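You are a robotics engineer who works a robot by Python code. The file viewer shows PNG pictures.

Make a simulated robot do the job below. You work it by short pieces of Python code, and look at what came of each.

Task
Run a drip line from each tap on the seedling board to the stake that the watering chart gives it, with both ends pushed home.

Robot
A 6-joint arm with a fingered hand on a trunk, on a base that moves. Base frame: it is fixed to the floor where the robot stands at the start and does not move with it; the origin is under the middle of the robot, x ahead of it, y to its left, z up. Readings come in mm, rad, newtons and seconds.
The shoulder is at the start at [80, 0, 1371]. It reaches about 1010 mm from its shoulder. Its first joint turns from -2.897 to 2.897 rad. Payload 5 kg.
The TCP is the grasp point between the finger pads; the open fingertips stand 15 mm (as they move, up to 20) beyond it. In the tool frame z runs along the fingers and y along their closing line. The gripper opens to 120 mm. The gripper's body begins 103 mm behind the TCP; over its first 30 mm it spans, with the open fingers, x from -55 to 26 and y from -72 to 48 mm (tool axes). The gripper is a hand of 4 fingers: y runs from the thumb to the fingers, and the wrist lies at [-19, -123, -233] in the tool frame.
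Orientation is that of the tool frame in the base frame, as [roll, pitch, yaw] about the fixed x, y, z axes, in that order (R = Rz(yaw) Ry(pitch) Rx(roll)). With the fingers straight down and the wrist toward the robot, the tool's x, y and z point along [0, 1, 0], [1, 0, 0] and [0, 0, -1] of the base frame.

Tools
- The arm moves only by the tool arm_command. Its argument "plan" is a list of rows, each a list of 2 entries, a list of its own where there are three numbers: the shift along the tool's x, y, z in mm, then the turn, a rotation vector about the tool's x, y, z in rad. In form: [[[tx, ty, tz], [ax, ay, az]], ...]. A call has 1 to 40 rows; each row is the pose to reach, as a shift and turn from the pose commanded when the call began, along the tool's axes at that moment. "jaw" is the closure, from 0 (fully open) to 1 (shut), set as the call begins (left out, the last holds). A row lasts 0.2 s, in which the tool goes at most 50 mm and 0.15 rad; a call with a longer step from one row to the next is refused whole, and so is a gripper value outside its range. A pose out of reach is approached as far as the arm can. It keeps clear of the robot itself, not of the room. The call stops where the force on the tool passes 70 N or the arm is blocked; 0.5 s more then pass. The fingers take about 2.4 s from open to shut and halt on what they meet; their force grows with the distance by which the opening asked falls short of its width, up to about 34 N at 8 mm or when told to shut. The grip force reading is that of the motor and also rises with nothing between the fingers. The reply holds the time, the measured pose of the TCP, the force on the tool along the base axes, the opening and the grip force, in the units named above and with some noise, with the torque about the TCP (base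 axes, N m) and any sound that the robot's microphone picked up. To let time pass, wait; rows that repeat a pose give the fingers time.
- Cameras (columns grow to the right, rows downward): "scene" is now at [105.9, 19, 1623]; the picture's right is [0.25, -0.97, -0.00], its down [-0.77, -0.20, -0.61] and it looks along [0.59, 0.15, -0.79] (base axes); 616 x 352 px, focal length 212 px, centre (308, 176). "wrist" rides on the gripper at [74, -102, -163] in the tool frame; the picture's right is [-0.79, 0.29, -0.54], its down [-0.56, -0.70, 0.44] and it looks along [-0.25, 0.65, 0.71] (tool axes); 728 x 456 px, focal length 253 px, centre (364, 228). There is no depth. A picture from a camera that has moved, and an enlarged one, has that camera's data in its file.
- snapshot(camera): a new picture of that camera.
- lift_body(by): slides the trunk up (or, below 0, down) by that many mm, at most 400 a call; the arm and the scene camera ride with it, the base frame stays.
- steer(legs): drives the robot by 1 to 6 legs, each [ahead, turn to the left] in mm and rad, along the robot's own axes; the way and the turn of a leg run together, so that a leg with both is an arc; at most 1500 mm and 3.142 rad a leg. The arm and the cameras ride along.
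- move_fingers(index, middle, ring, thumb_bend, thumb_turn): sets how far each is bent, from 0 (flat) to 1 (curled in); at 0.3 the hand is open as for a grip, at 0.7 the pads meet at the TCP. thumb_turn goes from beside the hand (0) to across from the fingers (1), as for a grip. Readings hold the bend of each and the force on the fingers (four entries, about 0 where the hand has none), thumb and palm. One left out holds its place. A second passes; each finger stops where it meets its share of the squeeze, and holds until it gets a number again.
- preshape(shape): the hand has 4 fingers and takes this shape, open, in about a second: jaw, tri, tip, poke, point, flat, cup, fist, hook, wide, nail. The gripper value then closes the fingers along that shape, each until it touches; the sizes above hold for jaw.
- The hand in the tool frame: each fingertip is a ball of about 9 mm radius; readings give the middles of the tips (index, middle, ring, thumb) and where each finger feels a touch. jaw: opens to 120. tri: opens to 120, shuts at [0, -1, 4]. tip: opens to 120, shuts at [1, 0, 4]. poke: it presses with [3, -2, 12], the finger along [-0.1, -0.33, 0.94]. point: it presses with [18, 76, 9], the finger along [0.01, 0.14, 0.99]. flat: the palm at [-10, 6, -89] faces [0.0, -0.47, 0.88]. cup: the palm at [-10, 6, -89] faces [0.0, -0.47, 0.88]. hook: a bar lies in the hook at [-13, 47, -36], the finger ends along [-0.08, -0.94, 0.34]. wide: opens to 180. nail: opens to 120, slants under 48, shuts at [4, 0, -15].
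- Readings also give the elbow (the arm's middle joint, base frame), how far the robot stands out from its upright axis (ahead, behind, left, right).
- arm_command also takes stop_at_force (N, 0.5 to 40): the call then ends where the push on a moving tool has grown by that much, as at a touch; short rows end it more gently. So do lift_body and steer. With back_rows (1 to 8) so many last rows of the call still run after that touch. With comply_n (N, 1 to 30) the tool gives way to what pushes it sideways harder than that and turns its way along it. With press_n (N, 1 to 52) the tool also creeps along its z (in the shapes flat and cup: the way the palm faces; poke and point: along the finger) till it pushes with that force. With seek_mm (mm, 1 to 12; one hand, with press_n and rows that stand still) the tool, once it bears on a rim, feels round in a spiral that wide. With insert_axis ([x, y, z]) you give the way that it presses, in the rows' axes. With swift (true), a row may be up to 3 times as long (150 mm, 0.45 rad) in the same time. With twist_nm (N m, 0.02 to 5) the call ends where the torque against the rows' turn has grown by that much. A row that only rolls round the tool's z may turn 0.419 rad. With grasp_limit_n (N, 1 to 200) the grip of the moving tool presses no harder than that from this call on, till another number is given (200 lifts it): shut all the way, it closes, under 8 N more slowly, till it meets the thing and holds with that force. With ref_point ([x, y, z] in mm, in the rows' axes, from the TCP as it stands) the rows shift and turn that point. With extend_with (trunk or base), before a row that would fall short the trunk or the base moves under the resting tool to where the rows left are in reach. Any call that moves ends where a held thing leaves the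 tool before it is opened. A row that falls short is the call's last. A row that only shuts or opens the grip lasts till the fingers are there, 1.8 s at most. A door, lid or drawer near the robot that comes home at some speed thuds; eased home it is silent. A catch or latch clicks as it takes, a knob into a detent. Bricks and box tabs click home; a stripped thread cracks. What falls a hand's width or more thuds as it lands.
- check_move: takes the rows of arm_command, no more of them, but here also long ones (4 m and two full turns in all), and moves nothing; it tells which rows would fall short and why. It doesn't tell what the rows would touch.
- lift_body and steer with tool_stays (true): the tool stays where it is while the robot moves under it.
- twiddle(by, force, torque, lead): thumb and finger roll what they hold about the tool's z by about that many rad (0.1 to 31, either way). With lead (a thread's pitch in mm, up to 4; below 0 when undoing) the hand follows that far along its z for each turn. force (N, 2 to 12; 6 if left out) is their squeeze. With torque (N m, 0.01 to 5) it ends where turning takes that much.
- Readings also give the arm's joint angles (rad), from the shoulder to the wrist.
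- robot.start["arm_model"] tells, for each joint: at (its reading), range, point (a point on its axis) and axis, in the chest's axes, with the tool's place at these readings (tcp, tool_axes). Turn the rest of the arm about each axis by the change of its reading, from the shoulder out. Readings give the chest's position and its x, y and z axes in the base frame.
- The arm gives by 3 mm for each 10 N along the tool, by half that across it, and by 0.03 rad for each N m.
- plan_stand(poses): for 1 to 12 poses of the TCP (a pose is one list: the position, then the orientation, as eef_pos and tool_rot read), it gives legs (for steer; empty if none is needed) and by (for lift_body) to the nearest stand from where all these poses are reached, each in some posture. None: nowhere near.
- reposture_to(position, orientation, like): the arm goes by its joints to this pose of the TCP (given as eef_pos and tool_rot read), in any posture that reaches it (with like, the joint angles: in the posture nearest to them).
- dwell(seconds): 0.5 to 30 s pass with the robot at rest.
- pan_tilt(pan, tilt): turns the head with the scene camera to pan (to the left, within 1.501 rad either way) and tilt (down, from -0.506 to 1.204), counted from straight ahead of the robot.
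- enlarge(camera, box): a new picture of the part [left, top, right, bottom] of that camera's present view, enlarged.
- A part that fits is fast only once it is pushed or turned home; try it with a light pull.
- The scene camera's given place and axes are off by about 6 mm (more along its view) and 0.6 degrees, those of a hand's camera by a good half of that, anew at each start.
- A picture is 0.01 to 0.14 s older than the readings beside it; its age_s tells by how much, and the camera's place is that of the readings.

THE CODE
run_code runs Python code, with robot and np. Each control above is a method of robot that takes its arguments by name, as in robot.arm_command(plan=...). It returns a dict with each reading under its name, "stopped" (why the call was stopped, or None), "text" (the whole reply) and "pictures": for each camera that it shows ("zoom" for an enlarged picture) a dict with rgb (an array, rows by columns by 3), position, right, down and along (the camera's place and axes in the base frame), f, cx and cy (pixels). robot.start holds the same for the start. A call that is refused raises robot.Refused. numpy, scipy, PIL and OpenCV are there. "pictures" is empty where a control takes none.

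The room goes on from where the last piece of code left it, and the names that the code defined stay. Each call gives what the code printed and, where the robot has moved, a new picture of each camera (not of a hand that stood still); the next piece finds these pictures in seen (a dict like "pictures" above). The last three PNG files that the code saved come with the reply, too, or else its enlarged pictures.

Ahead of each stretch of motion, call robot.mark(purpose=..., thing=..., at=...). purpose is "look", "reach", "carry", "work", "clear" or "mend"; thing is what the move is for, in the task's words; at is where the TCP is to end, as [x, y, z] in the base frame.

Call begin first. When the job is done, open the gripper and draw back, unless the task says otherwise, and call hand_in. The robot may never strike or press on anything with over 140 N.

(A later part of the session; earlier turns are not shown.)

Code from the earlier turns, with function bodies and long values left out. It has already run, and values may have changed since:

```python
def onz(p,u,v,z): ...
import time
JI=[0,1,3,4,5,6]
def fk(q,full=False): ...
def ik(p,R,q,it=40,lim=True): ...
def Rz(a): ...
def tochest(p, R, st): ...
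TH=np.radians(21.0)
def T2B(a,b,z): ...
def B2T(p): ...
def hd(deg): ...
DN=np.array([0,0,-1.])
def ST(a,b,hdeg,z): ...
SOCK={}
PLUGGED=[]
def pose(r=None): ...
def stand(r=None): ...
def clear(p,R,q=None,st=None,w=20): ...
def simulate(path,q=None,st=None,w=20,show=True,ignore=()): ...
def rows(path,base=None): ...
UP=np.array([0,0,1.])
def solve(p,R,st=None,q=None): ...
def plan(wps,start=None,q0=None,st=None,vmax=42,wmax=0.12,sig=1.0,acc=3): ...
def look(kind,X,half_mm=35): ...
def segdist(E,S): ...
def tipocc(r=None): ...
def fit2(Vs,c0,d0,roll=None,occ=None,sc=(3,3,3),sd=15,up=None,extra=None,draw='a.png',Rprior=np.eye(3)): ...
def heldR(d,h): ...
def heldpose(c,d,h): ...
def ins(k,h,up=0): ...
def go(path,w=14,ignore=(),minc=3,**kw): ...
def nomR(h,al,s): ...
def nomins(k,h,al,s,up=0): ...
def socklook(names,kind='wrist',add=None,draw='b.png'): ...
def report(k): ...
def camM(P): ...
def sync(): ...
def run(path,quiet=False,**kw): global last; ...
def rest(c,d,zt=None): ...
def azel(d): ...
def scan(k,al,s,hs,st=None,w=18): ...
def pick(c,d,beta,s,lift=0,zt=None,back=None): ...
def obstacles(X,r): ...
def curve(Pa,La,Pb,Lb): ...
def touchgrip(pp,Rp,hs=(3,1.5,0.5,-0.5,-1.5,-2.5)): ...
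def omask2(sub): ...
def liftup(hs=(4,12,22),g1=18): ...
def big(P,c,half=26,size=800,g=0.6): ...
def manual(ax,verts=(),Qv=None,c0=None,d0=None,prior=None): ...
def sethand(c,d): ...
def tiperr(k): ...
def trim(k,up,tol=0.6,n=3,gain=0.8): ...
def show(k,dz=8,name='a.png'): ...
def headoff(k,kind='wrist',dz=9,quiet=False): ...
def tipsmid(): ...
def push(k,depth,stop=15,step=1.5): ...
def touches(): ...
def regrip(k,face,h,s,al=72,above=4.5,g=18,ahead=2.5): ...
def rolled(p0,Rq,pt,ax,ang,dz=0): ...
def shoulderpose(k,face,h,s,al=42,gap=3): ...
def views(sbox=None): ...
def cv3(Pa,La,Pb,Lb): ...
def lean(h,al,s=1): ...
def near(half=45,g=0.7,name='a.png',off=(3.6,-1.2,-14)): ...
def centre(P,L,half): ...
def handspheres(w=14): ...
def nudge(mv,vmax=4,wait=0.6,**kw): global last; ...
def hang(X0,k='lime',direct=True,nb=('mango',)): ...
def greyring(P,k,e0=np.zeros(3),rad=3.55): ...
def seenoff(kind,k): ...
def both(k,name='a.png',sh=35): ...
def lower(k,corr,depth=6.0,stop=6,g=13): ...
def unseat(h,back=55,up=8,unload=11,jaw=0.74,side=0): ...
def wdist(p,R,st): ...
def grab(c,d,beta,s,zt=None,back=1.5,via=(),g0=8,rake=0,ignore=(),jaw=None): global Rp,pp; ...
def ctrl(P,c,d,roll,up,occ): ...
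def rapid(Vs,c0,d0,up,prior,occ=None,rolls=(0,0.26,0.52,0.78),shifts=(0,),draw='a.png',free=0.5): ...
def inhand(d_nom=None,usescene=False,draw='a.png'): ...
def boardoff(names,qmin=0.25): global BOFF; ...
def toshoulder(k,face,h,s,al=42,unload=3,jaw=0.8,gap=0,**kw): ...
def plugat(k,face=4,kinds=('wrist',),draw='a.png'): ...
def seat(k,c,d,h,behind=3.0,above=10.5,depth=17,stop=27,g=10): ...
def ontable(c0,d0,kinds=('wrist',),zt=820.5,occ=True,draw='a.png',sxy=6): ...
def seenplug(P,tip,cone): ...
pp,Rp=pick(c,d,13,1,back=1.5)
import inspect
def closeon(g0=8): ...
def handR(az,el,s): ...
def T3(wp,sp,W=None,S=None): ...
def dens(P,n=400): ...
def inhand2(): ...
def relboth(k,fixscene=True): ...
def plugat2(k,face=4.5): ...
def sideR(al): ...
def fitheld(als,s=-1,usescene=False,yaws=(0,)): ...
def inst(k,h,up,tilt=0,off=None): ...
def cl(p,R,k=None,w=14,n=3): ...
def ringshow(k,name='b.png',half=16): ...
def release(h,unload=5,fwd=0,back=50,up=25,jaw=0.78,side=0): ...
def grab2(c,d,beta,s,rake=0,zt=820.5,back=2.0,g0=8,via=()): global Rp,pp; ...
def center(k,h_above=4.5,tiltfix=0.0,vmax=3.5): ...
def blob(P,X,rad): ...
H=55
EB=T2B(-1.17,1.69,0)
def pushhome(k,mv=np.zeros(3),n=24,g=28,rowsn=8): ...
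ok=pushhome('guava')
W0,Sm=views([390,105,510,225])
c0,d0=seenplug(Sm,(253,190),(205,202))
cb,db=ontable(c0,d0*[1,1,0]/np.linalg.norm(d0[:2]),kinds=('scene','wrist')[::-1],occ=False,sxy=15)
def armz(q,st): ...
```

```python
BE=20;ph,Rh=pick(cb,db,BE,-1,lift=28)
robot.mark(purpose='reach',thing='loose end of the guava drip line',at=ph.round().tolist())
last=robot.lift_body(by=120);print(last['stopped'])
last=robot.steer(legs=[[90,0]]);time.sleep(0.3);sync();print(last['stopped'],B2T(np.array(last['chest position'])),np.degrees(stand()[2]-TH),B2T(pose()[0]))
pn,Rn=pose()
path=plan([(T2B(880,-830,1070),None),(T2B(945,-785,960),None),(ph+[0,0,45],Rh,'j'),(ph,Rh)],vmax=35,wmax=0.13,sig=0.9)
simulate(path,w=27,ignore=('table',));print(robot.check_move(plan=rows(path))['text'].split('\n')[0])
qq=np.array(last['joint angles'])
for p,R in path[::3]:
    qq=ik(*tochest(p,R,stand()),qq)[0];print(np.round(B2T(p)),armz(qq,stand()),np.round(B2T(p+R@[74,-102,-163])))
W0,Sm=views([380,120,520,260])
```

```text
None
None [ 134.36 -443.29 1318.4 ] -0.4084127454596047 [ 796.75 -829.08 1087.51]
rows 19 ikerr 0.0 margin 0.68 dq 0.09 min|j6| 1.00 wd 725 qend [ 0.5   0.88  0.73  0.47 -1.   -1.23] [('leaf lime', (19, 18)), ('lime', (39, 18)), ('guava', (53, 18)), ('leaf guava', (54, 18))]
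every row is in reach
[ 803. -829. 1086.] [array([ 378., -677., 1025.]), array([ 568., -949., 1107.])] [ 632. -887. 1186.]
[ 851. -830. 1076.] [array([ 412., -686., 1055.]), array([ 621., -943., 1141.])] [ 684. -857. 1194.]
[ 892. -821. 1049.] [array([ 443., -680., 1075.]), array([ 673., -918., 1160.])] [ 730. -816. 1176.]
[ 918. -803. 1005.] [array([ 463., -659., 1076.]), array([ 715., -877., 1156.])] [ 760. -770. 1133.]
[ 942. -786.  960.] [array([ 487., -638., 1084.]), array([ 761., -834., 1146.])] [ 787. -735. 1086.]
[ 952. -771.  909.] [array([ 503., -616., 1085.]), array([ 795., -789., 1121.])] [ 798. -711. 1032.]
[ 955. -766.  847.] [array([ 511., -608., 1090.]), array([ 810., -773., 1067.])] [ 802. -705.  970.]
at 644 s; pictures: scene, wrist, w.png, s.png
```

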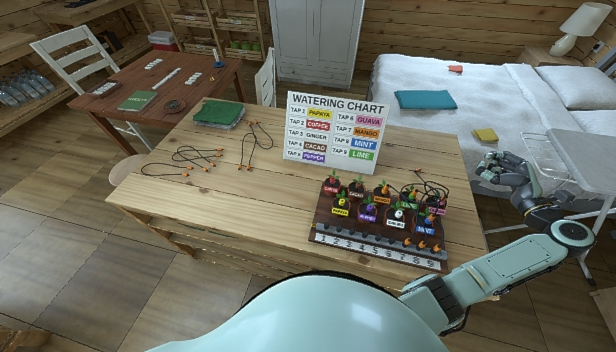

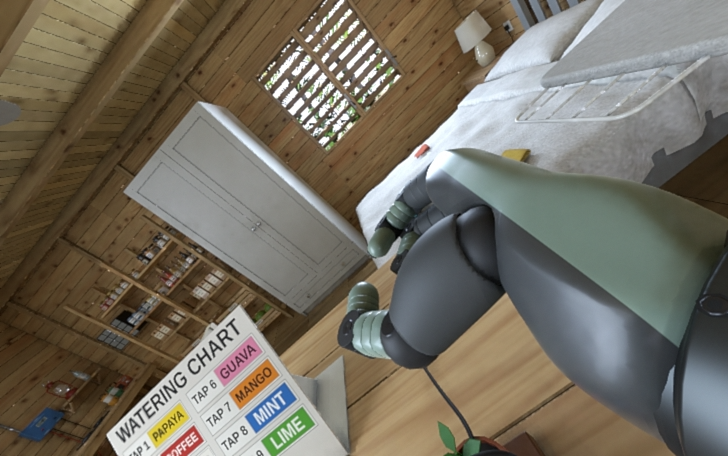

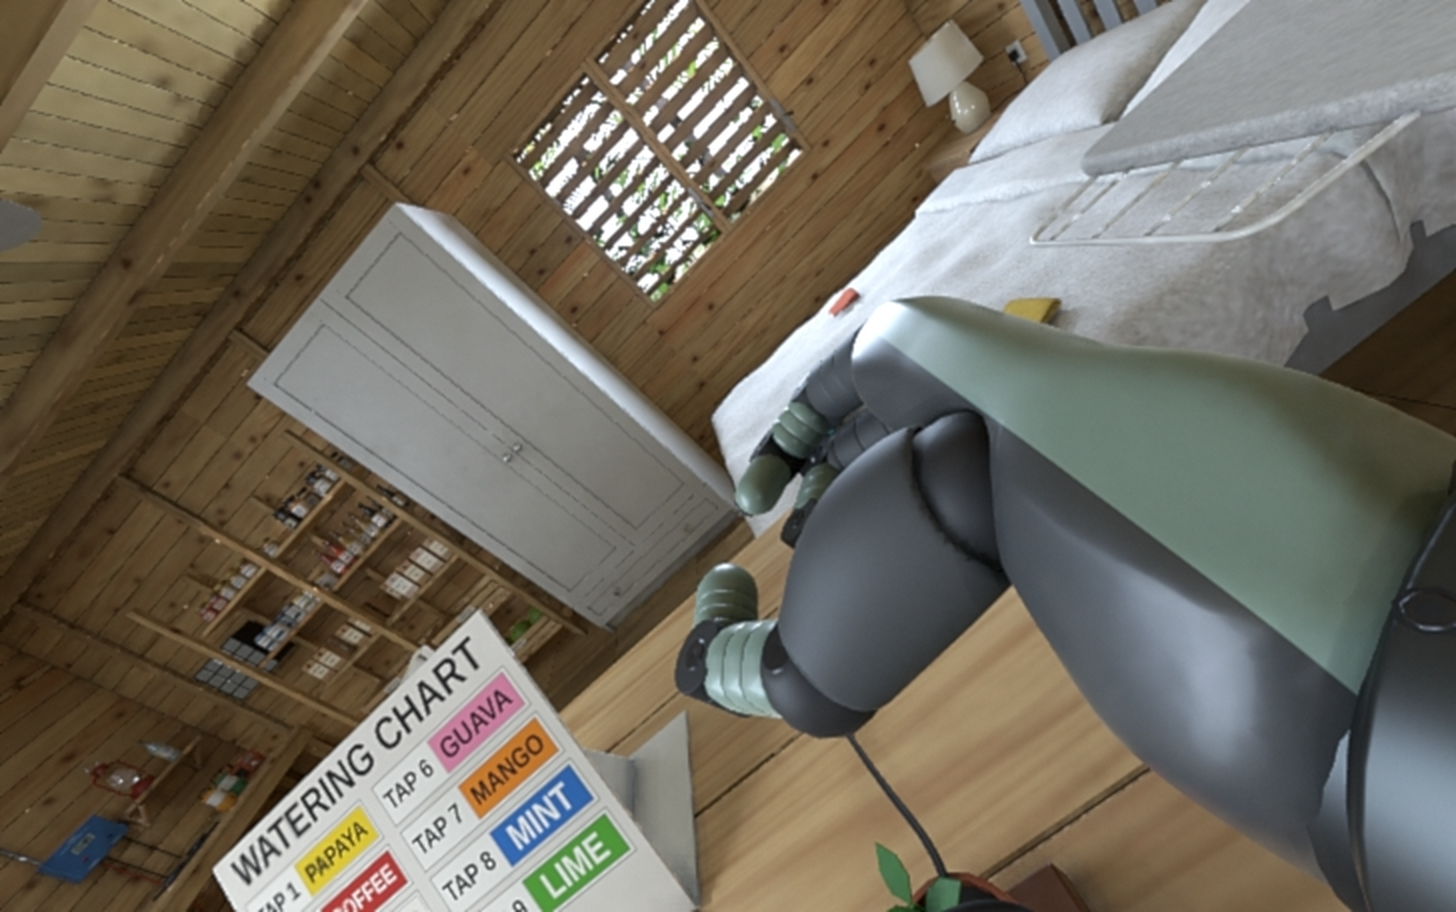

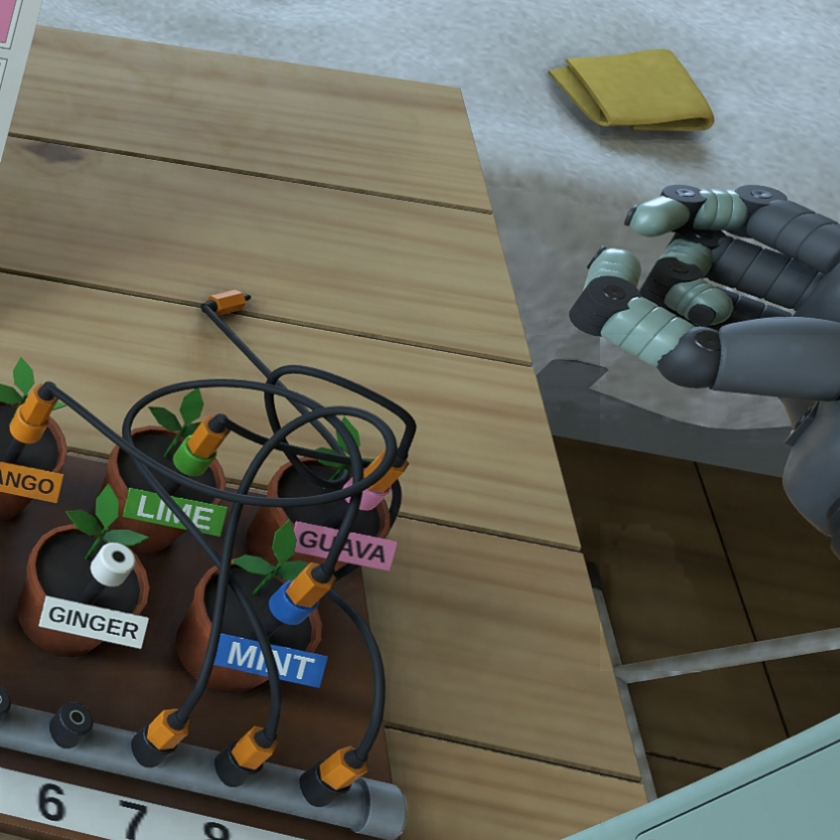

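```python
print(wdist(*pick(cb,db,BE,-1),stand()))
go(path,w=27,ignore=('table',),jaw=0.78)
c,d=ontable(cb,db)
W0,Sm=views([380,120,520,260])
```

```text
735.3611376808207
rows 19 ikerr 0.0 margin 0.68 dq 0.09 min|j6| 1.00 wd 725 qend [ 0.5   0.88  0.73  0.47 -1.   -1.23] [('leaf lime', (19, 18)), ('lime', (39, 18)), ('guava', (53, 18)), ('leaf guava', (54, 18))]
t 647.8 T [ 957.29 -768.06  842.01] F [-0.6, 0.0, 0.2] Tq [-0.01, 0.03, 0.01] w 27.9 gf 0.1 ff [0.1, 0.0, 0.0, 0.0, 0.2, 0.0] tips [4.0, 22.3, -14.5] [3.0, -22.5, -16.8] q [0.499, 0.892, 0.0, 0.712, 0.469, -0.991, -1.241] stop: None
   > joints allow a turn about the tool's z of: [1.92, -0.175]
   miss [ 1.95 -2.4  -4.72] [-0.    0.31  0.36]
plug [ 948.25 -760.54  828.52] [-59.4  -2.1] score 0.77 [0. 0.]
at 648 s; pictures: scene, wrist, a.png, w.png, s.png
```

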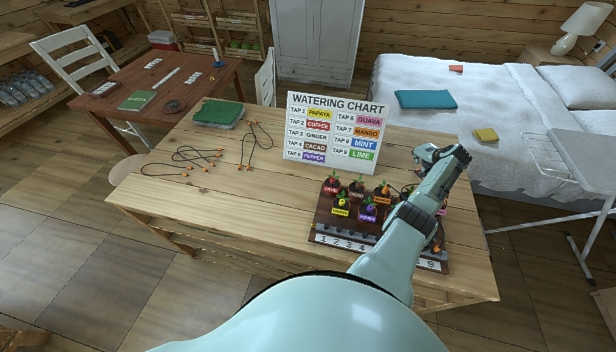

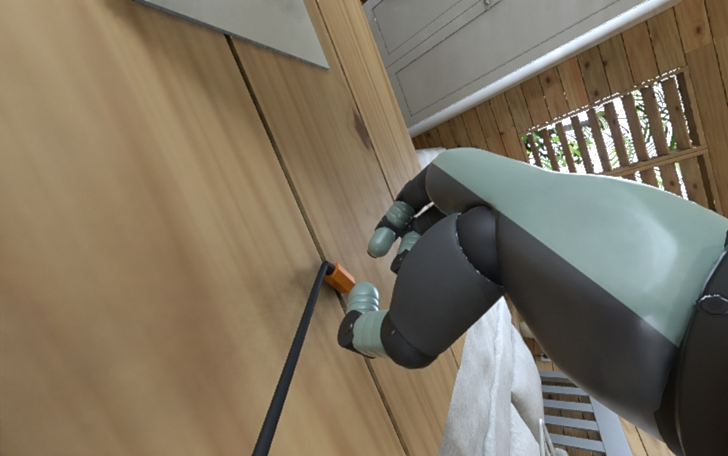

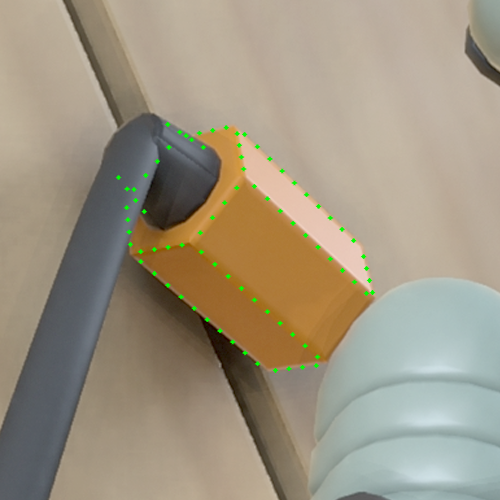

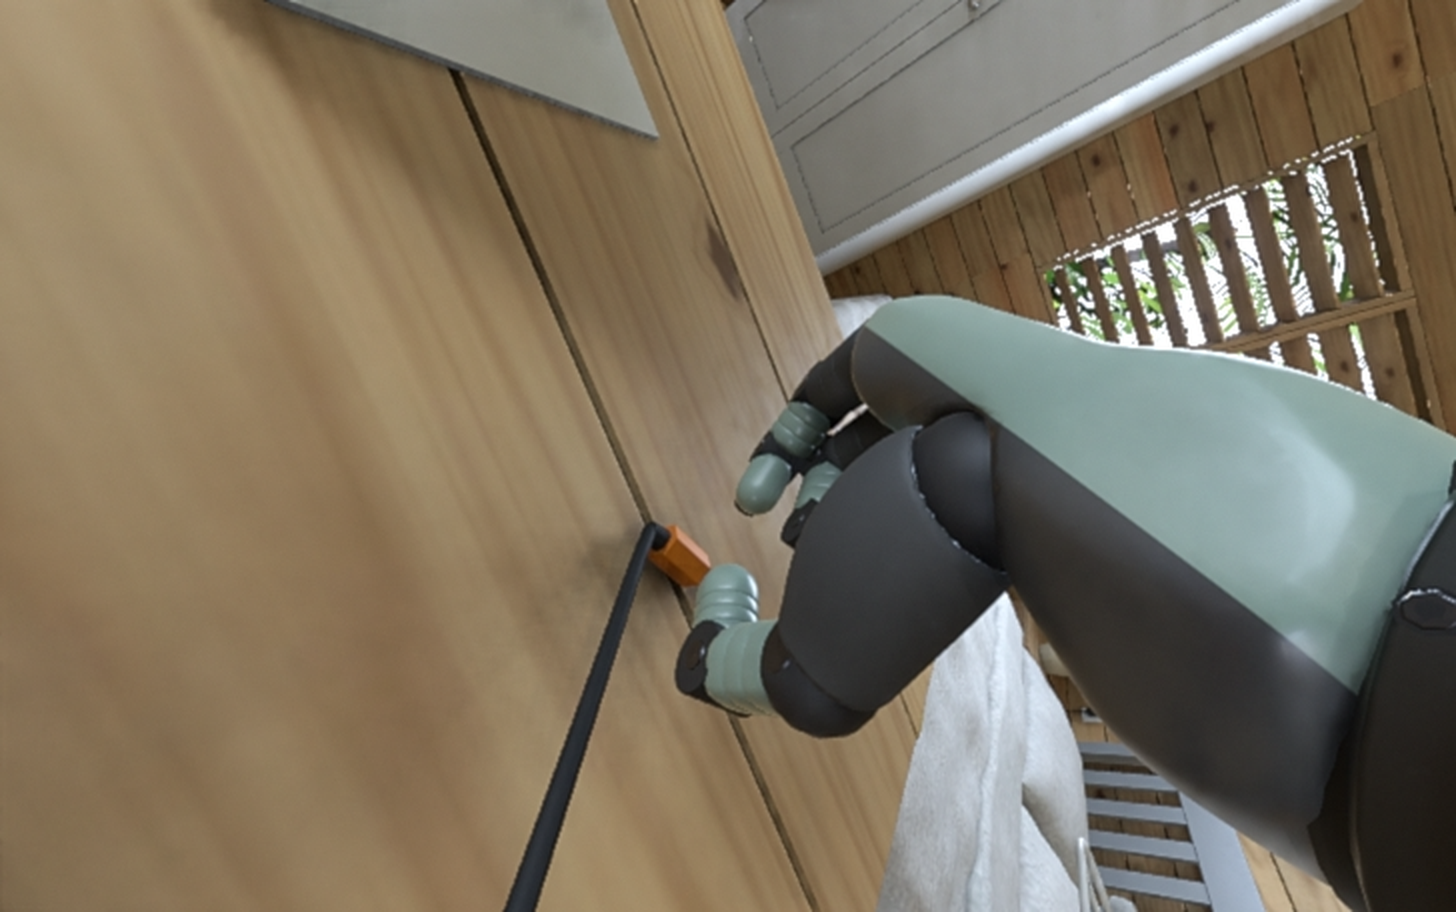

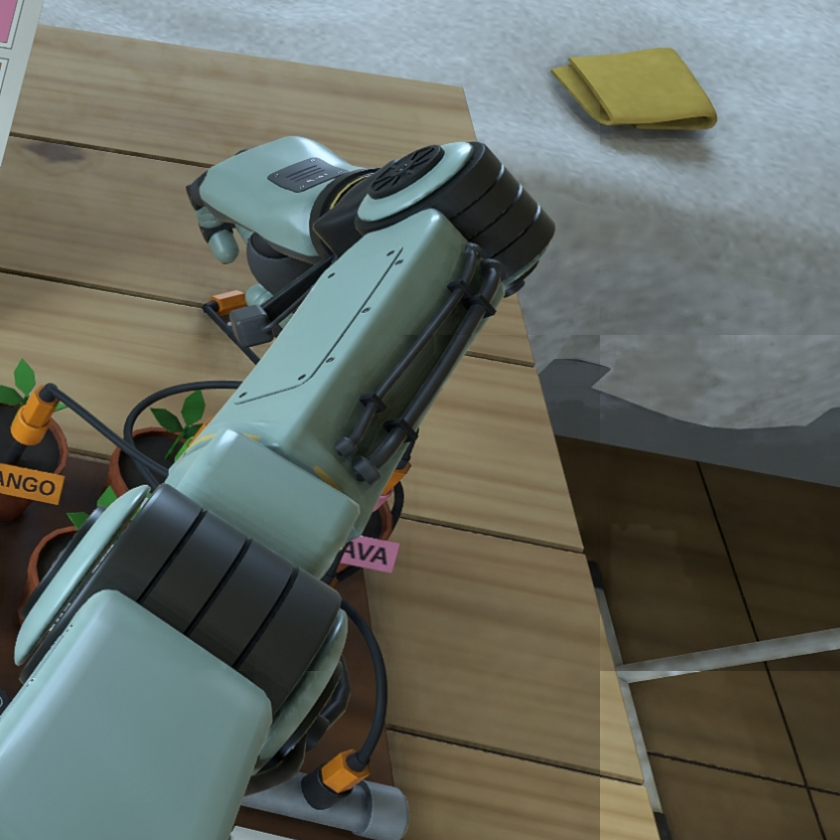

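```python
ok=grab2(c,hd(-60),BE,-1,rake=0,back=1.5);print(ok)
if ok:
    robot.mark(purpose='carry',thing='drip line end to tap 6',at=(SOCK['t6']+[0,0,25]).round().tolist())
    liftup(g1=22);touches();fitheld([70],usescene=False,yaws=(0,))
Qn=near(45,name='b.png')
```

```text
rows 4 ikerr 0.0 margin 0.62 dq 0.02 min|j6| 0.95 wd 732 qend [ 0.51  0.88  0.66  0.51 -0.95 -1.3 ] [('leaf lime', (-3, 3)), ('guava', (31, 3)), ('lime', (32, 3)), ('pot lime', (36, 3))]
NOT RUN every row is in reach
Traceback (most recent call last):
  File "code290", line 1, in <module>
    ok=grab2(c,hd(-60),BE,-1,rake=0,back=1.5);print(ok)
  File "code270", line 9, in grab2
    go(path,w=27,ignore=('table',),minc=2,quiet=True)
    ~~^^^^^^^^^^^^^^^^^^^^^^^^^^^^^^^^^^^^^^^^^^^^^^^
  File "code33", line 6, in go
    print('NOT RUN',txt.split('\n')[0]);raise RuntimeError('path')
                                        ^^^^^^^^^^^^^^^^^^^^^^^^^^
RuntimeError: path
at 648 s; pictures: scene, wrist
```

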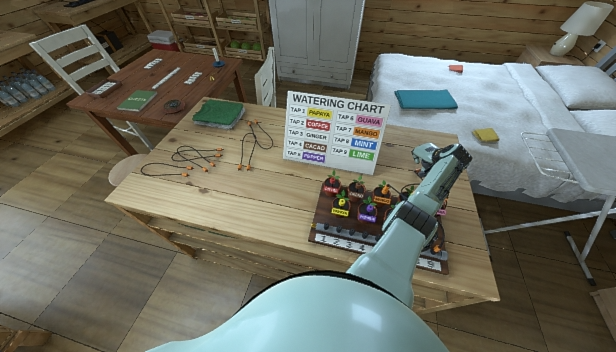

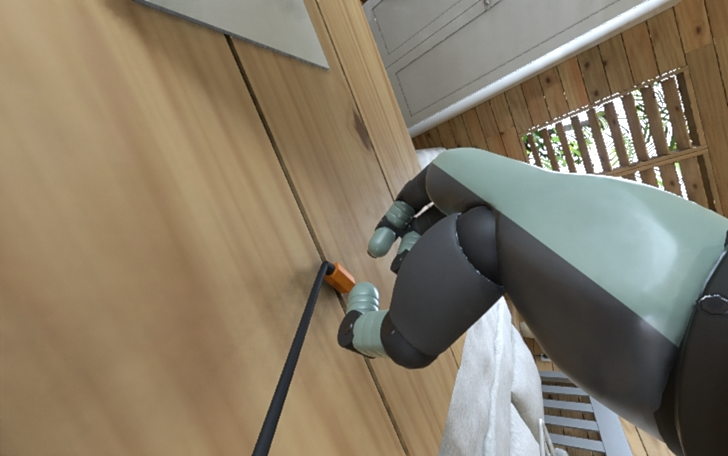

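```python
src=inspect.getsource(grab2).replace("via=()):","via=(),ignore=()):").replace("ignore=('table',)","ignore=('table',)+tuple(ignore)");exec(src)
BE=18;print(wdist(*pick(c,hd(-60),BE,-1),stand()))
ok=grab2(c,hd(-60),BE,-1,rake=0,back=1.5,ignore=('leaf lime',));print(ok)
if ok:
    robot.mark(purpose='carry',thing='drip line end to tap 6',at=(SOCK['t6']+[0,0,25]).round().tolist())
    liftup(g1=22);touches();fitheld([72],usescene=False,yaws=(0,))
Qn=near(45,name='b.png')
```

```text
737.3859717108601
rows 4 ikerr 0.0 margin 0.56 dq 0.04 min|j6| 0.95 wd 737 qend [ 0.51  0.92  0.59  0.53 -0.95 -1.31] [('guava', (34, 3)), ('lime', (39, 3)), ('leaf guava', (39, 3)), ('pot lime', (41, 3))]
down: off [ 0.87  0.51 -2.54] F [-0.3, -0.2, 1.2] [0.4, 0.0, 0.1, 0.1, 0.5, 0.0] ['mean force: [0.05, -0.13, 0.43]', 'touch: [[8.2, 18.0, -5.7], -, -, [10.4, -16.3, -7.6]]']
gap 30.6 [5.4, 0.0, 0.1, 0.0, 3.1, 0.1] ['touch: [[6.5, 6.5, -10.8], -, -, [5.4, -8.1, -12.1]]']
True
t 652.9 T [ 953.96 -765.24  836.97] F [-0.9, 0.5, -0.4] Tq [0.0, -0.01, -0.02] w 7.0 gf 9.9 ff [7.3, 0.1, 0.1, 0.0, 7.5, 0.1] tips [4.8, 11.2, -15.1] [3.1, -15.3, -17.3] q [0.508, 0.918, 0.0, 0.644, 0.508, -0.995, -1.281] stop: None
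   > touch: [[2.3, 5.0, -8.5], -, -, [2.3, -8.5, -9.8]]
   > joints allow a turn about the tool's z of: [1.92, -0.175]
   miss [ 0.4   0.32 -1.79] [0.01 0.11 0.01]
   touch offsets [-2.5 -6.2  6.6] [-0.8  6.8  7.5]
[np.float64(0.44)] held c [  1.78  -1.16 -13.74] rel. tips [-2.17  0.89  2.46] alpha -75.7 yaw 6.2 roll 25 score 0.43 off [0. 0.] tip [-17.49   0.99  -8.82]
at 653 s; pictures: scene, wrist, a.png, b.png
```

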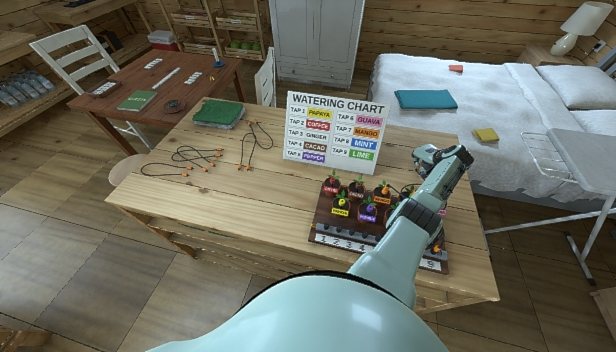

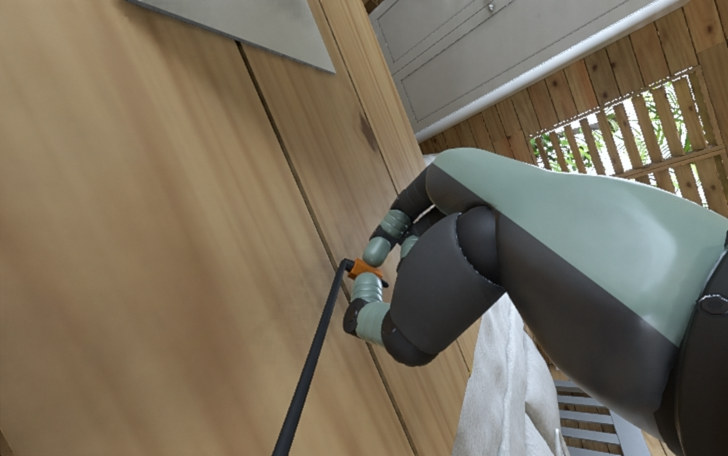

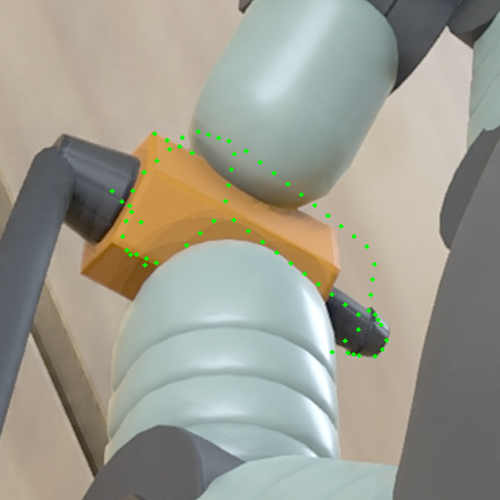

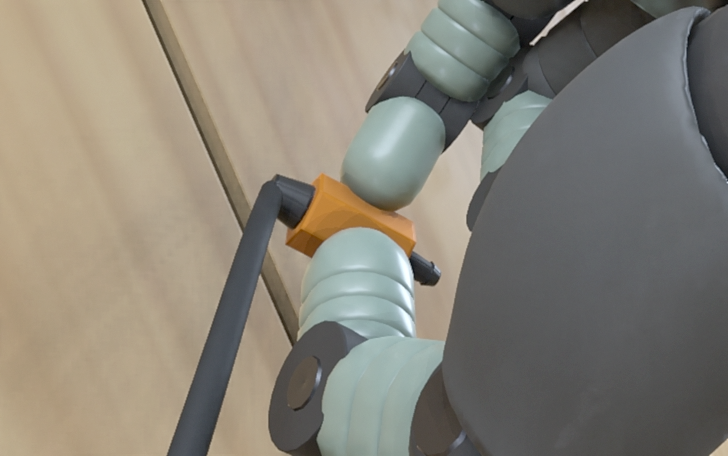

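```python
robot.mark(purpose='mend',thing='grip on the loose end of the guava drip line',at=pp.round().tolist())
pn,Rn=pose()
run([(pn-[0,0,z_],Rn) for z_ in (4,10,15,17.5)],quiet=True,grasp_limit_n=7)
pn,Rn=pose()
run([(pn,Rn)]*6,press_n=5,insert_axis=(Rn.T@DN).tolist());touches();print(B2T(pose()[0]-pp))
ti=np.array(last['fingertips']);print('gap',np.linalg.norm(ti[0]-ti[3]))
Qn=near(45,name='b.png')
```

```text
t 655.7 T [ 953.65 -764.14  821.7 ] F [1.0, -1.7, 4.5] Tq [0.01, 0.08, 0.0] w 7.1 gf 7.2 ff [8.1, 0.1, 0.1, 0.1, 8.4, 0.1] tips [4.8, 11.2, -15.1] [3.8, -15.3, -16.2] q [0.508, 0.935, 0.0, 0.565, 0.529, -0.941, -1.316] stop: None
   > mean force: [0.74, -0.79, 4.24]
   > touch: [[1.9, 4.4, -9.9], -, -, [0.5, -7.8, -11.3]]
   > joints allow a turn about the tool's z of: [1.92, 0.0]
   miss [ 0.19  0.1  -0.23] [ 0.01 -0.06 -0.02]
   touch offsets [-2.9 -6.8  5.2] [-3.3  7.5  4.9]
[0.61 1.49 2.76]
gap 26.54166535845104
at 656 s; pictures: scene, wrist, b.png
```

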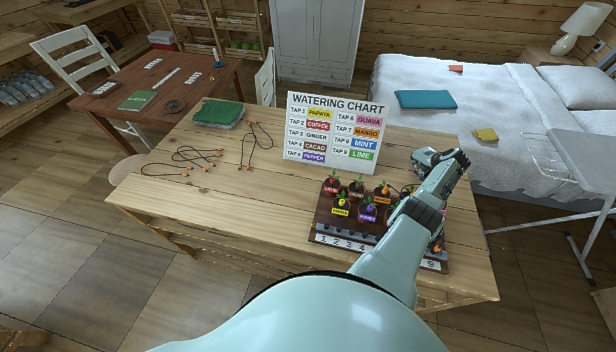

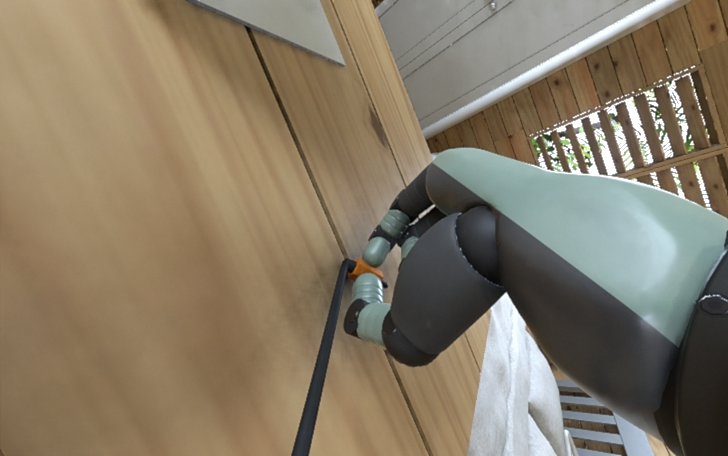

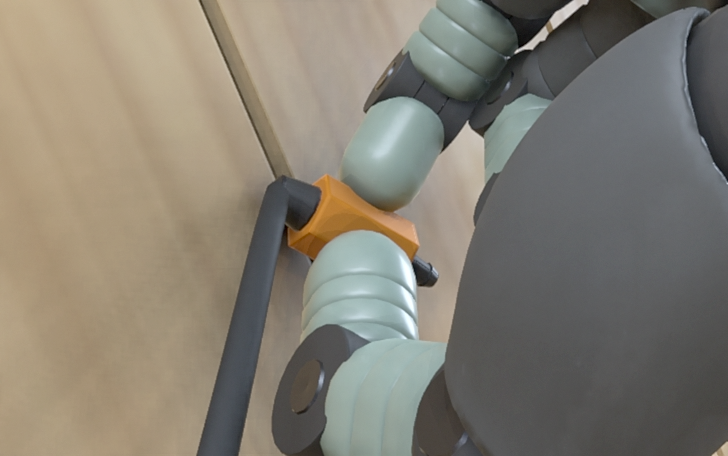

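```python
pn,Rn=pose()
run([(pn,Rn)]*7,press_n=8,insert_axis=(Rn.T@DN).tolist(),grasp_limit_n=3);touches();print(B2T(pose()[0]-pp))
ti=np.array(last['fingertips']);print('gap',np.linalg.norm(ti[0]-ti[3]))
Qn=near(45,name='b.png')
```

```text
t 657.3 T [ 954.1  -764.79  817.79] F [-0.7, -0.5, 6.5] Tq [0.06, 0.08, 0.0] w 7.8 gf 3.3 ff [6.0, 0.0, 0.1, 0.0, 6.8, 0.1] tips [5.2, 12.2, -15.3] [3.8, -15.3, -16.2] q [0.508, 0.942, 0.0, 0.536, 0.539, -0.922, -1.332] stop: None
   > mean force: [0.54, -1.09, 5.09]
   > touch: [[4.7, 5.4, -10.2], -, -, [3.6, -8.4, -11.0]]
   > joints allow a turn about the tool's z of: [1.92, 0.0]
   miss [ 0.45 -0.65 -3.91] [-0.05 -0.07  0.06]
   touch offsets [-0.5 -6.8  5.1] [-0.2  6.9  5.2]
[ 1.06  0.84 -1.14]
gap 27.55031760252502
at 657 s; pictures: scene, wrist, b.png
```

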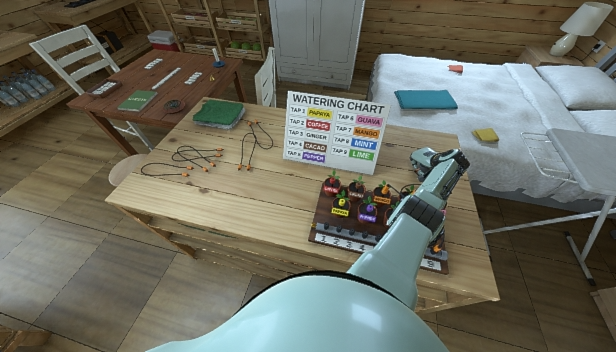

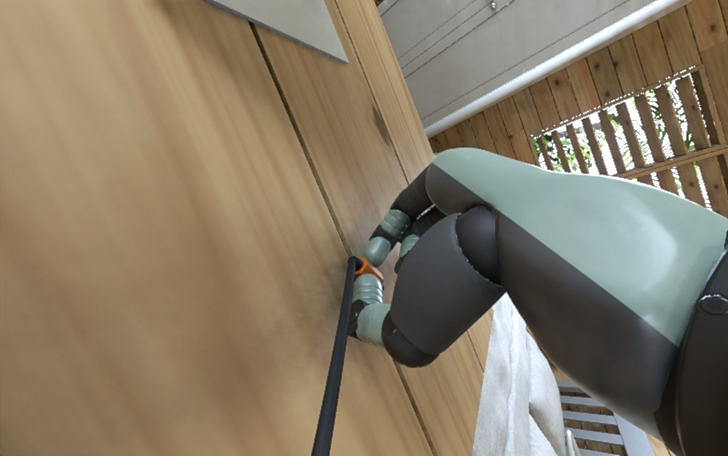

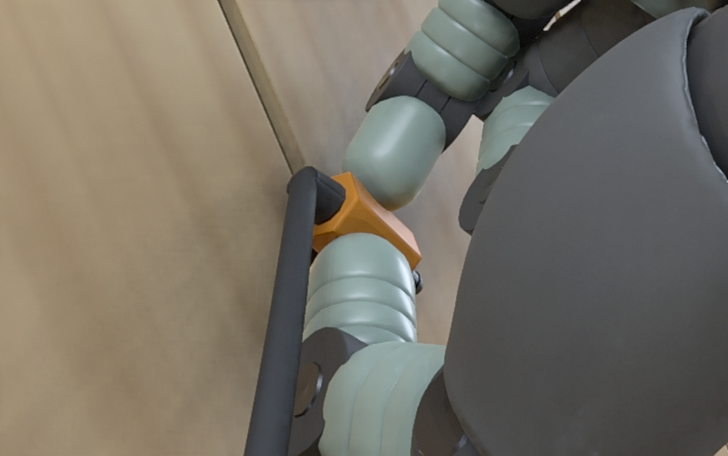

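```python
pn,Rn=pose()
run([(pn,Rn)]*6,press_n=12,insert_axis=(Rn.T@DN).tolist(),grasp_limit_n=2);touches();print(B2T(pose()[0]-pp))
ti=np.array(last['fingertips']);print('gap',np.linalg.norm(ti[0]-ti[3]))
Qn=near(45,name='b.png')
```

```text
t 658.7 T [ 953.87 -765.43  817.38] F [-0.7, -0.5, 11.6] Tq [0.02, 0.1, -0.02] w 9.5 gf 2.2 ff [6.6, 0.1, 0.0, 0.0, 7.6, 0.0] tips [5.2, 12.2, -15.3] [3.8, -15.3, -16.2] q [0.508, 0.949, 0.0, 0.517, 0.546, -0.909, -1.342] stop: None
   > mean force: [-0.27, -0.73, 9.93]
   > touch: [[6.3, 6.2, -12.4], -, -, [4.3, -10.0, -13.4]]
   > joints allow a turn about the tool's z of: [1.92, 0.0]
   miss [-0.23 -0.64 -0.42] [ 0.03 -0.14 -0.05]
   touch offsets [ 1.1 -6.   2.9] [0.5 5.3 2.8]
[ 0.83  0.2  -1.56]
gap 27.55031760252502
at 659 s; pictures: scene, wrist, b.png
```

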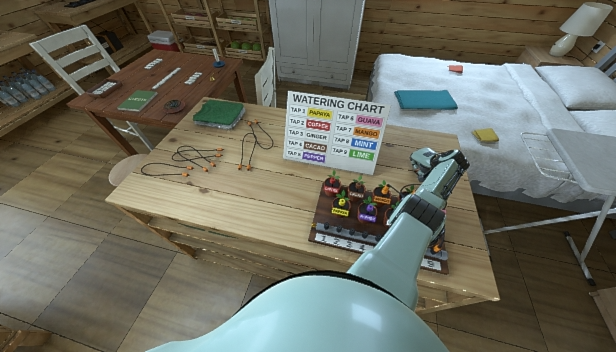

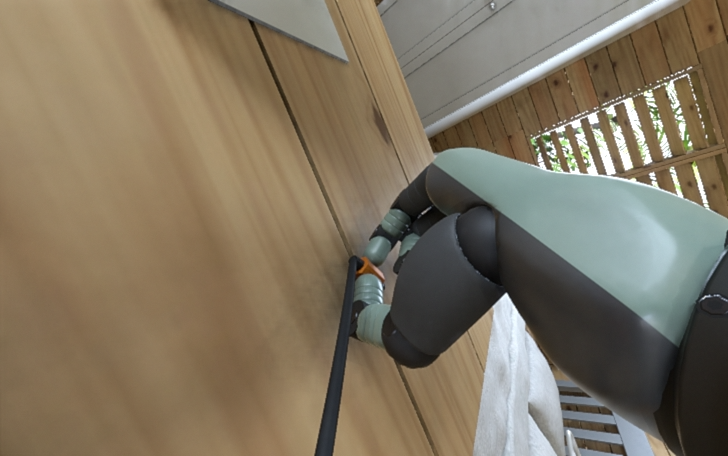

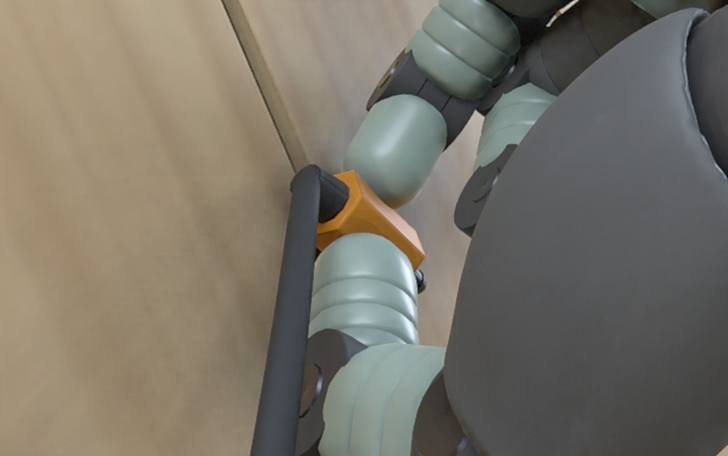

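```python
pn,Rn=pose()
run([(pn,Rn)]*3,press_n=7,insert_axis=(Rn.T@DN).tolist(),grasp_limit_n=14,quiet=True);touches()
robot.mark(purpose='carry',thing='drip line end to tap 6',at=(SOCK['t6']+[0,0,25]).round().tolist())
p0,Rq=pose();run([(p0+[0,0,h],Rq) for h in (5,13,24)],grasp_limit_n=18);touches()
fitheld([72,80],usescene=False,yaws=(0,))
Qn=near(45,name='b.png')
```

```text
touch offsets [-0.5 -5.7  3.8] [-0.7  6.   4.3]
t 660.9 T [ 953.34 -765.07  834.34] F [0.3, -0.4, -0.4] Tq [-0.03, 0.0, 0.05] w 5.0 gf 8.7 ff [7.8, 0.1, 0.1, 0.1, 7.6, 0.0] tips [5.5, 11.0, -14.2] [3.1, -15.9, -16.4] q [0.508, 0.92, 0.0, 0.637, 0.51, -0.991, -1.283] stop: None
   > touch: [[3.1, 4.8, -8.8], -, -, [2.3, -9.0, -9.9]]
   > joints allow a turn about the tool's z of: [1.92, -0.175]
   miss [-1.26  0.43 -6.81] [-0.12  0.14  0.12]
   touch offsets [-2.4 -6.2  5.4] [-0.8  6.9  6.5]
[np.float64(0.47), np.float64(0.44)] held c [  0.42  -1.39 -13.25] rel. tips [-3.88  1.06  2.05] alpha -69.8 yaw 5.1 roll 30 score 0.43 off [0. 0.] tip [-18.27   0.38  -6.36]
at 661 s; pictures: scene, wrist, a.png, b.png
```

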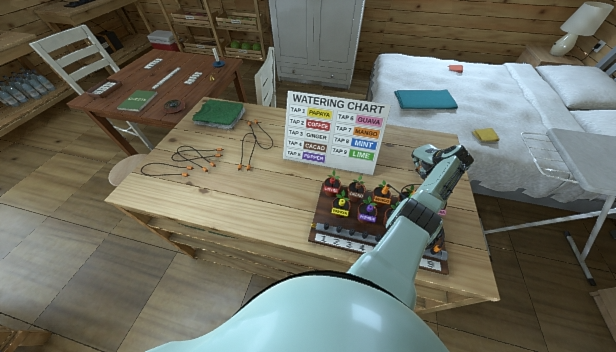

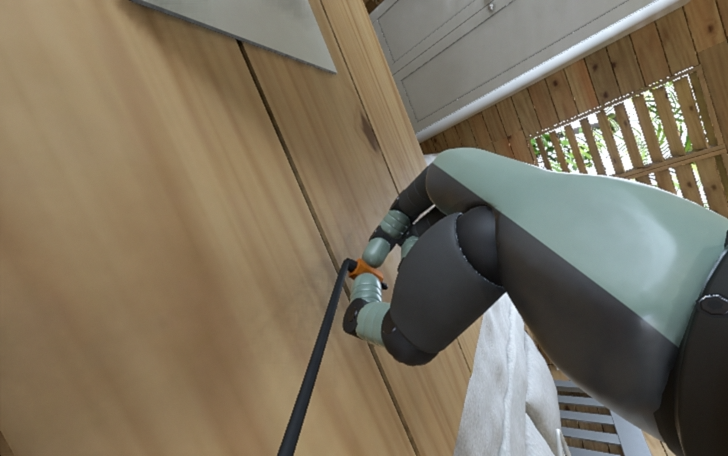

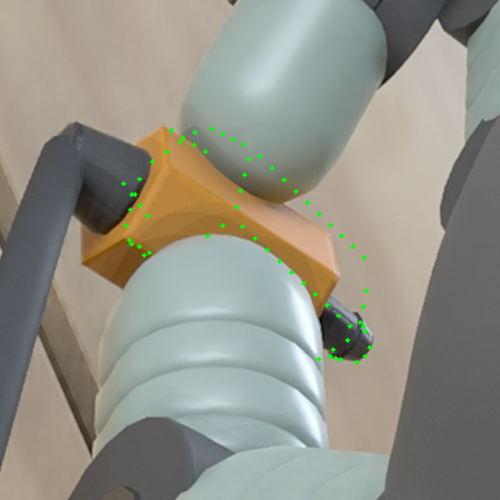

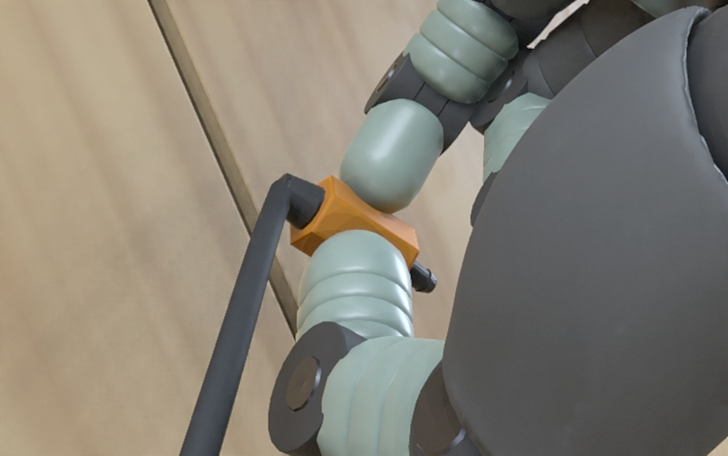

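```python
inhand(np.array([-np.sin(np.radians(85)),0,np.cos(np.radians(85))]))
stb=ST(51,-443,0,1318)
def cl2(p,R,st,k=None,w=14,n=3):
    q=solve(p,R,st);o=clear(p,R,q,st,w)
    return (None if q is None else q[JI]),[(a,round(float(b),1)) for a,b in sorted(o.items(),key=lambda t:t[1]) if 'leaf' not in a and a!=k][:n]
BOFF=EB.copy()
for h in (-48,-42,-36,-28):
    for tilt in (0,3): print(h,tilt,cl2(*inst('t6',h,4.5,tilt),stb,'t6'))
print(cl2(*inst('t6',-45,4.5,2),stand(),'t6'))
```

```text
held c [  3.27  -1.69 -10.05] rel. tips [-1.03  0.76  5.25] alpha -89.0 yaw 0.6 roll 57 score 0.69 off [0. 0.] tip [-16.73  -1.49  -9.69]
-48 0 (array([-0.14,  0.01,  1.59, -1.55, -1.63,  3.12]), [('board', -9.4), ('t1', -3.9), ('pipe', -3.5)])
-48 3 (array([-0.14,  0.  ,  1.62, -1.51, -1.63,  3.05]), [('t1', -3.4), ('t2', -2.6), ('t3', -1.4)])
-42 0 (array([-0.13, -0.06,  1.66, -1.55, -1.51,  3.11]), [('board', 0.7), ('t4', 1.9), ('t5', 2.9)])
-42 3 (array([-0.13, -0.06,  1.69, -1.5 , -1.51,  3.04]), [('pipe', 4.1), ('t5', 4.2), ('t4', 4.6)])
-36 0 (array([-0.11, -0.12,  1.72, -1.54, -1.38,  3.11]), [('t5', 2.7), ('t4', 5.7), ('pipe', 6.0)])
-36 3 (array([-0.11, -0.12,  1.76, -1.5 , -1.39,  3.03]), [('t5', 4.0), ('pipe', 6.7), ('t4', 7.8)])
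-28 0 (array([-0.06, -0.2 ,  1.79, -1.54, -1.2 ,  3.11]), [('t5', 2.7), ('t4', 8.7), ('pipe', 9.0)])
-28 3 (array([-0.06, -0.2 ,  1.83, -1.48, -1.2 ,  3.02]), [('t5', 4.0), ('pipe', 9.8), ('t4', 10.2)])
(array([-0.19, -0.24,  1.85, -1.52, -1.62,  3.08]), [('board', 1.8), ('pipe', 2.5), ('t4', 2.8)])
at 661 s; pictures: a.png
```

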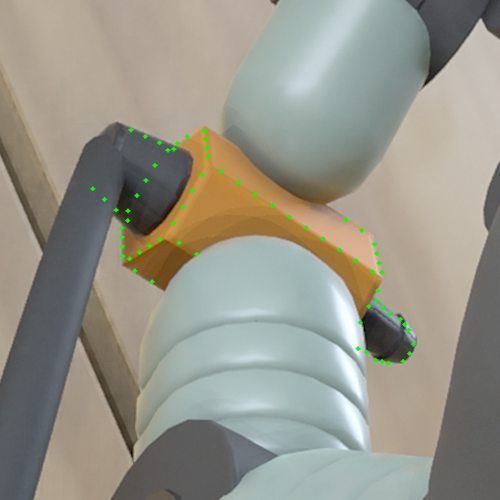

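```python
robot.mark(purpose='mend',thing='grip on the loose end of the guava drip line',at=pp.round().tolist())
pn,Rn=pose();y=Rn[:,1]*[1,1,0];y/=np.linalg.norm(y);ztab=pp[2]-2.6
run([(np.r_[pn[:2],z_],Rn) for z_ in (pn[2]-3,ztab+9,ztab+5.5,ztab+4.5)],quiet=True)
pn,Rn=pose()
run([(pn,Rn)]*3+[(np.r_[(pn-y*s_)[:2],ztab+h_],Rn) for s_,h_ in ((2,4),(5,3.2),(8.5,2.5),(12,1.8),(14,1.2))],jaw=0.80,quiet=True)
p0,Rq=pose();run([(p0-[0,0,1],Rq)]*4,press_n=3,insert_axis=(Rq.T@DN).tolist());print(B2T(pose()[0]-pp))
p,R=pose();c0=tipsmid()+y*4.5;c0[2]=828.5
V=[look('wrist',c0,30)]
c,d,ro,sc,off=rapid(V,c0,hd(-60),UP,lambda c,d:np.r_[(c-c0)[:2]/4,(c[2]-828.5)/1.2,d[2]/0.08,np.cross(d,hd(-60))[2]/0.4],tipocc(),shifts=(-3,0,3))
print(B2T(c),azel(d),'roll',np.degrees(ro)%60,sc,'in tool',R.T@(c-tipsmid()))
Qn=near(45,name='b.png')
```

```text
t 666.4 T [ 942.18 -771.22  816.42] F [-1.1, 0.9, 4.3] Tq [0.03, 0.03, -0.02] w 23.6 gf 0.1 ff [2.6, 0.1, 0.0, 0.0, 1.7, 0.0] tips [4.3, 21.4, -15.1] [2.3, -21.0, -15.6] q [0.524, 0.894, 0.0, 0.632, 0.531, -0.972, -1.319] stop: None
   > mean force: [-0.69, 0.46, 3.27]
   > touch: [[7.9, 16.2, -5.9], -, -, [9.2, -15.1, -7.1]]
   > joints allow a turn about the tool's z of: [1.92, -0.175]
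   miss [0.65 0.23 1.08] [ 0.03 -0.1  -0.01]
[-10.86  -5.59  -2.52]
[ 941.61 -762.68  828.49] (np.float64(-70.0), np.float64(-0.8)) roll 0.2292161005957331 0.7392149063776917 in tool [0.38 3.94 1.63]
at 666 s; pictures: scene, wrist, a.png, b.png
```

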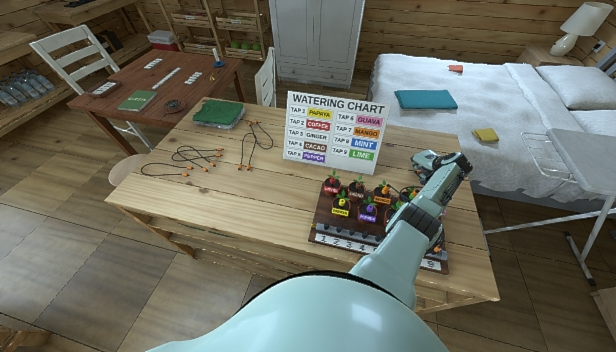

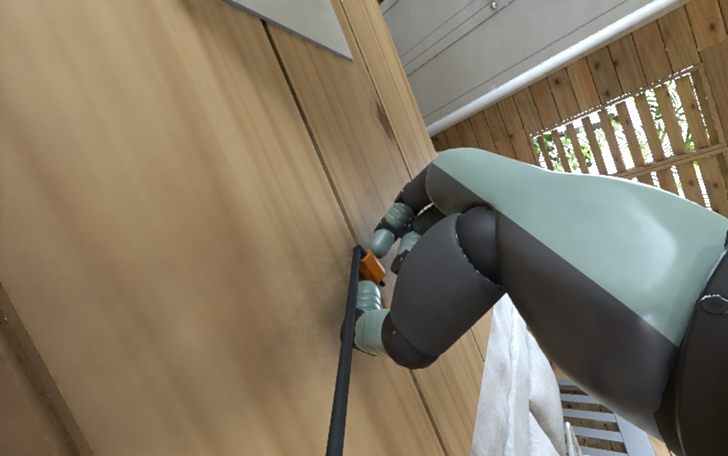

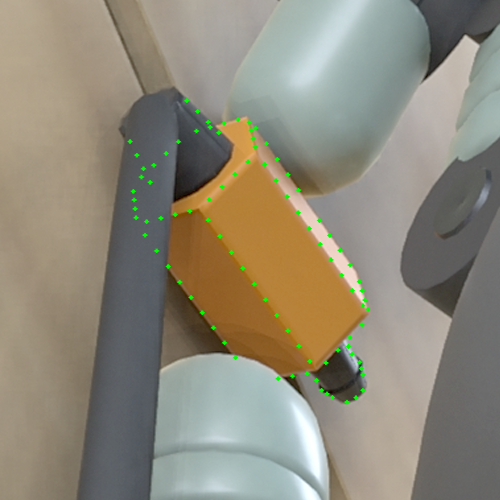

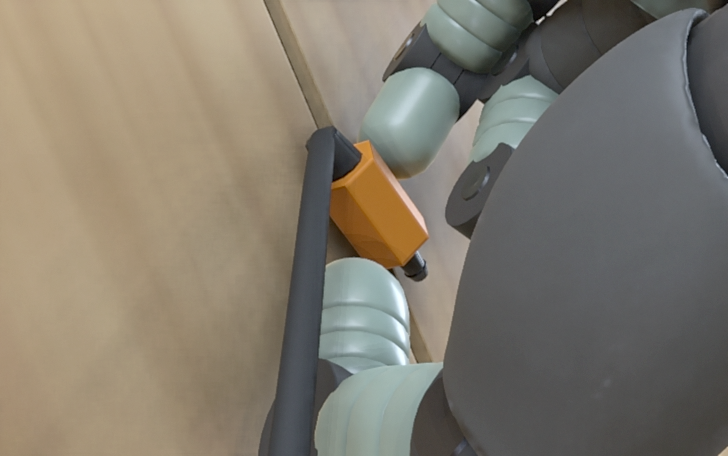

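```python
ok=closeon(8)
if ok:
    robot.mark(purpose='carry',thing='drip line end to tap 6',at=(SOCK['t6']+[0,0,25]).round().tolist())
    liftup(g1=22);touches();fitheld([72,88])
```

```text
gap 30.5 [3.9, 0.0, 0.0, 0.0, 2.3, 0.0] ['touch: [[8.5, 6.6, -11.1], -, -, [2.7, -9.9, -11.9]]']
t 668.8 T [ 941.52 -771.31  836.71] F [-0.3, 0.3, -0.9] Tq [0.04, -0.02, -0.02] w 7.0 gf 9.9 ff [7.1, 0.1, 0.0, 0.0, 7.4, 0.1] tips [4.7, 11.2, -15.3] [2.3, -15.6, -16.7] q [0.524, 0.876, 0.0, 0.73, 0.504, -1.042, -1.272] stop: None
   > touch: [[1.2, 4.8, -8.1], -, -, [2.1, -9.1, -8.7]]
   > joints allow a turn about the tool's z of: [2.094, -0.175]
   miss [-0.6  -0.13 -1.19] [-0.06 -0.04 -0.  ]
   touch offsets [-3.5 -6.4  7.2] [-0.2  6.5  8. ]
[np.float64(0.4), np.float64(0.44)] held c [  3.6   -1.34 -13.53] rel. tips [0.1  0.86 2.47] alpha -77.6 yaw 5.2 roll 27 score 0.42 off [0. 0.] tip [-15.86   0.48  -9.26]
at 669 s; pictures: scene, wrist, a.png
```

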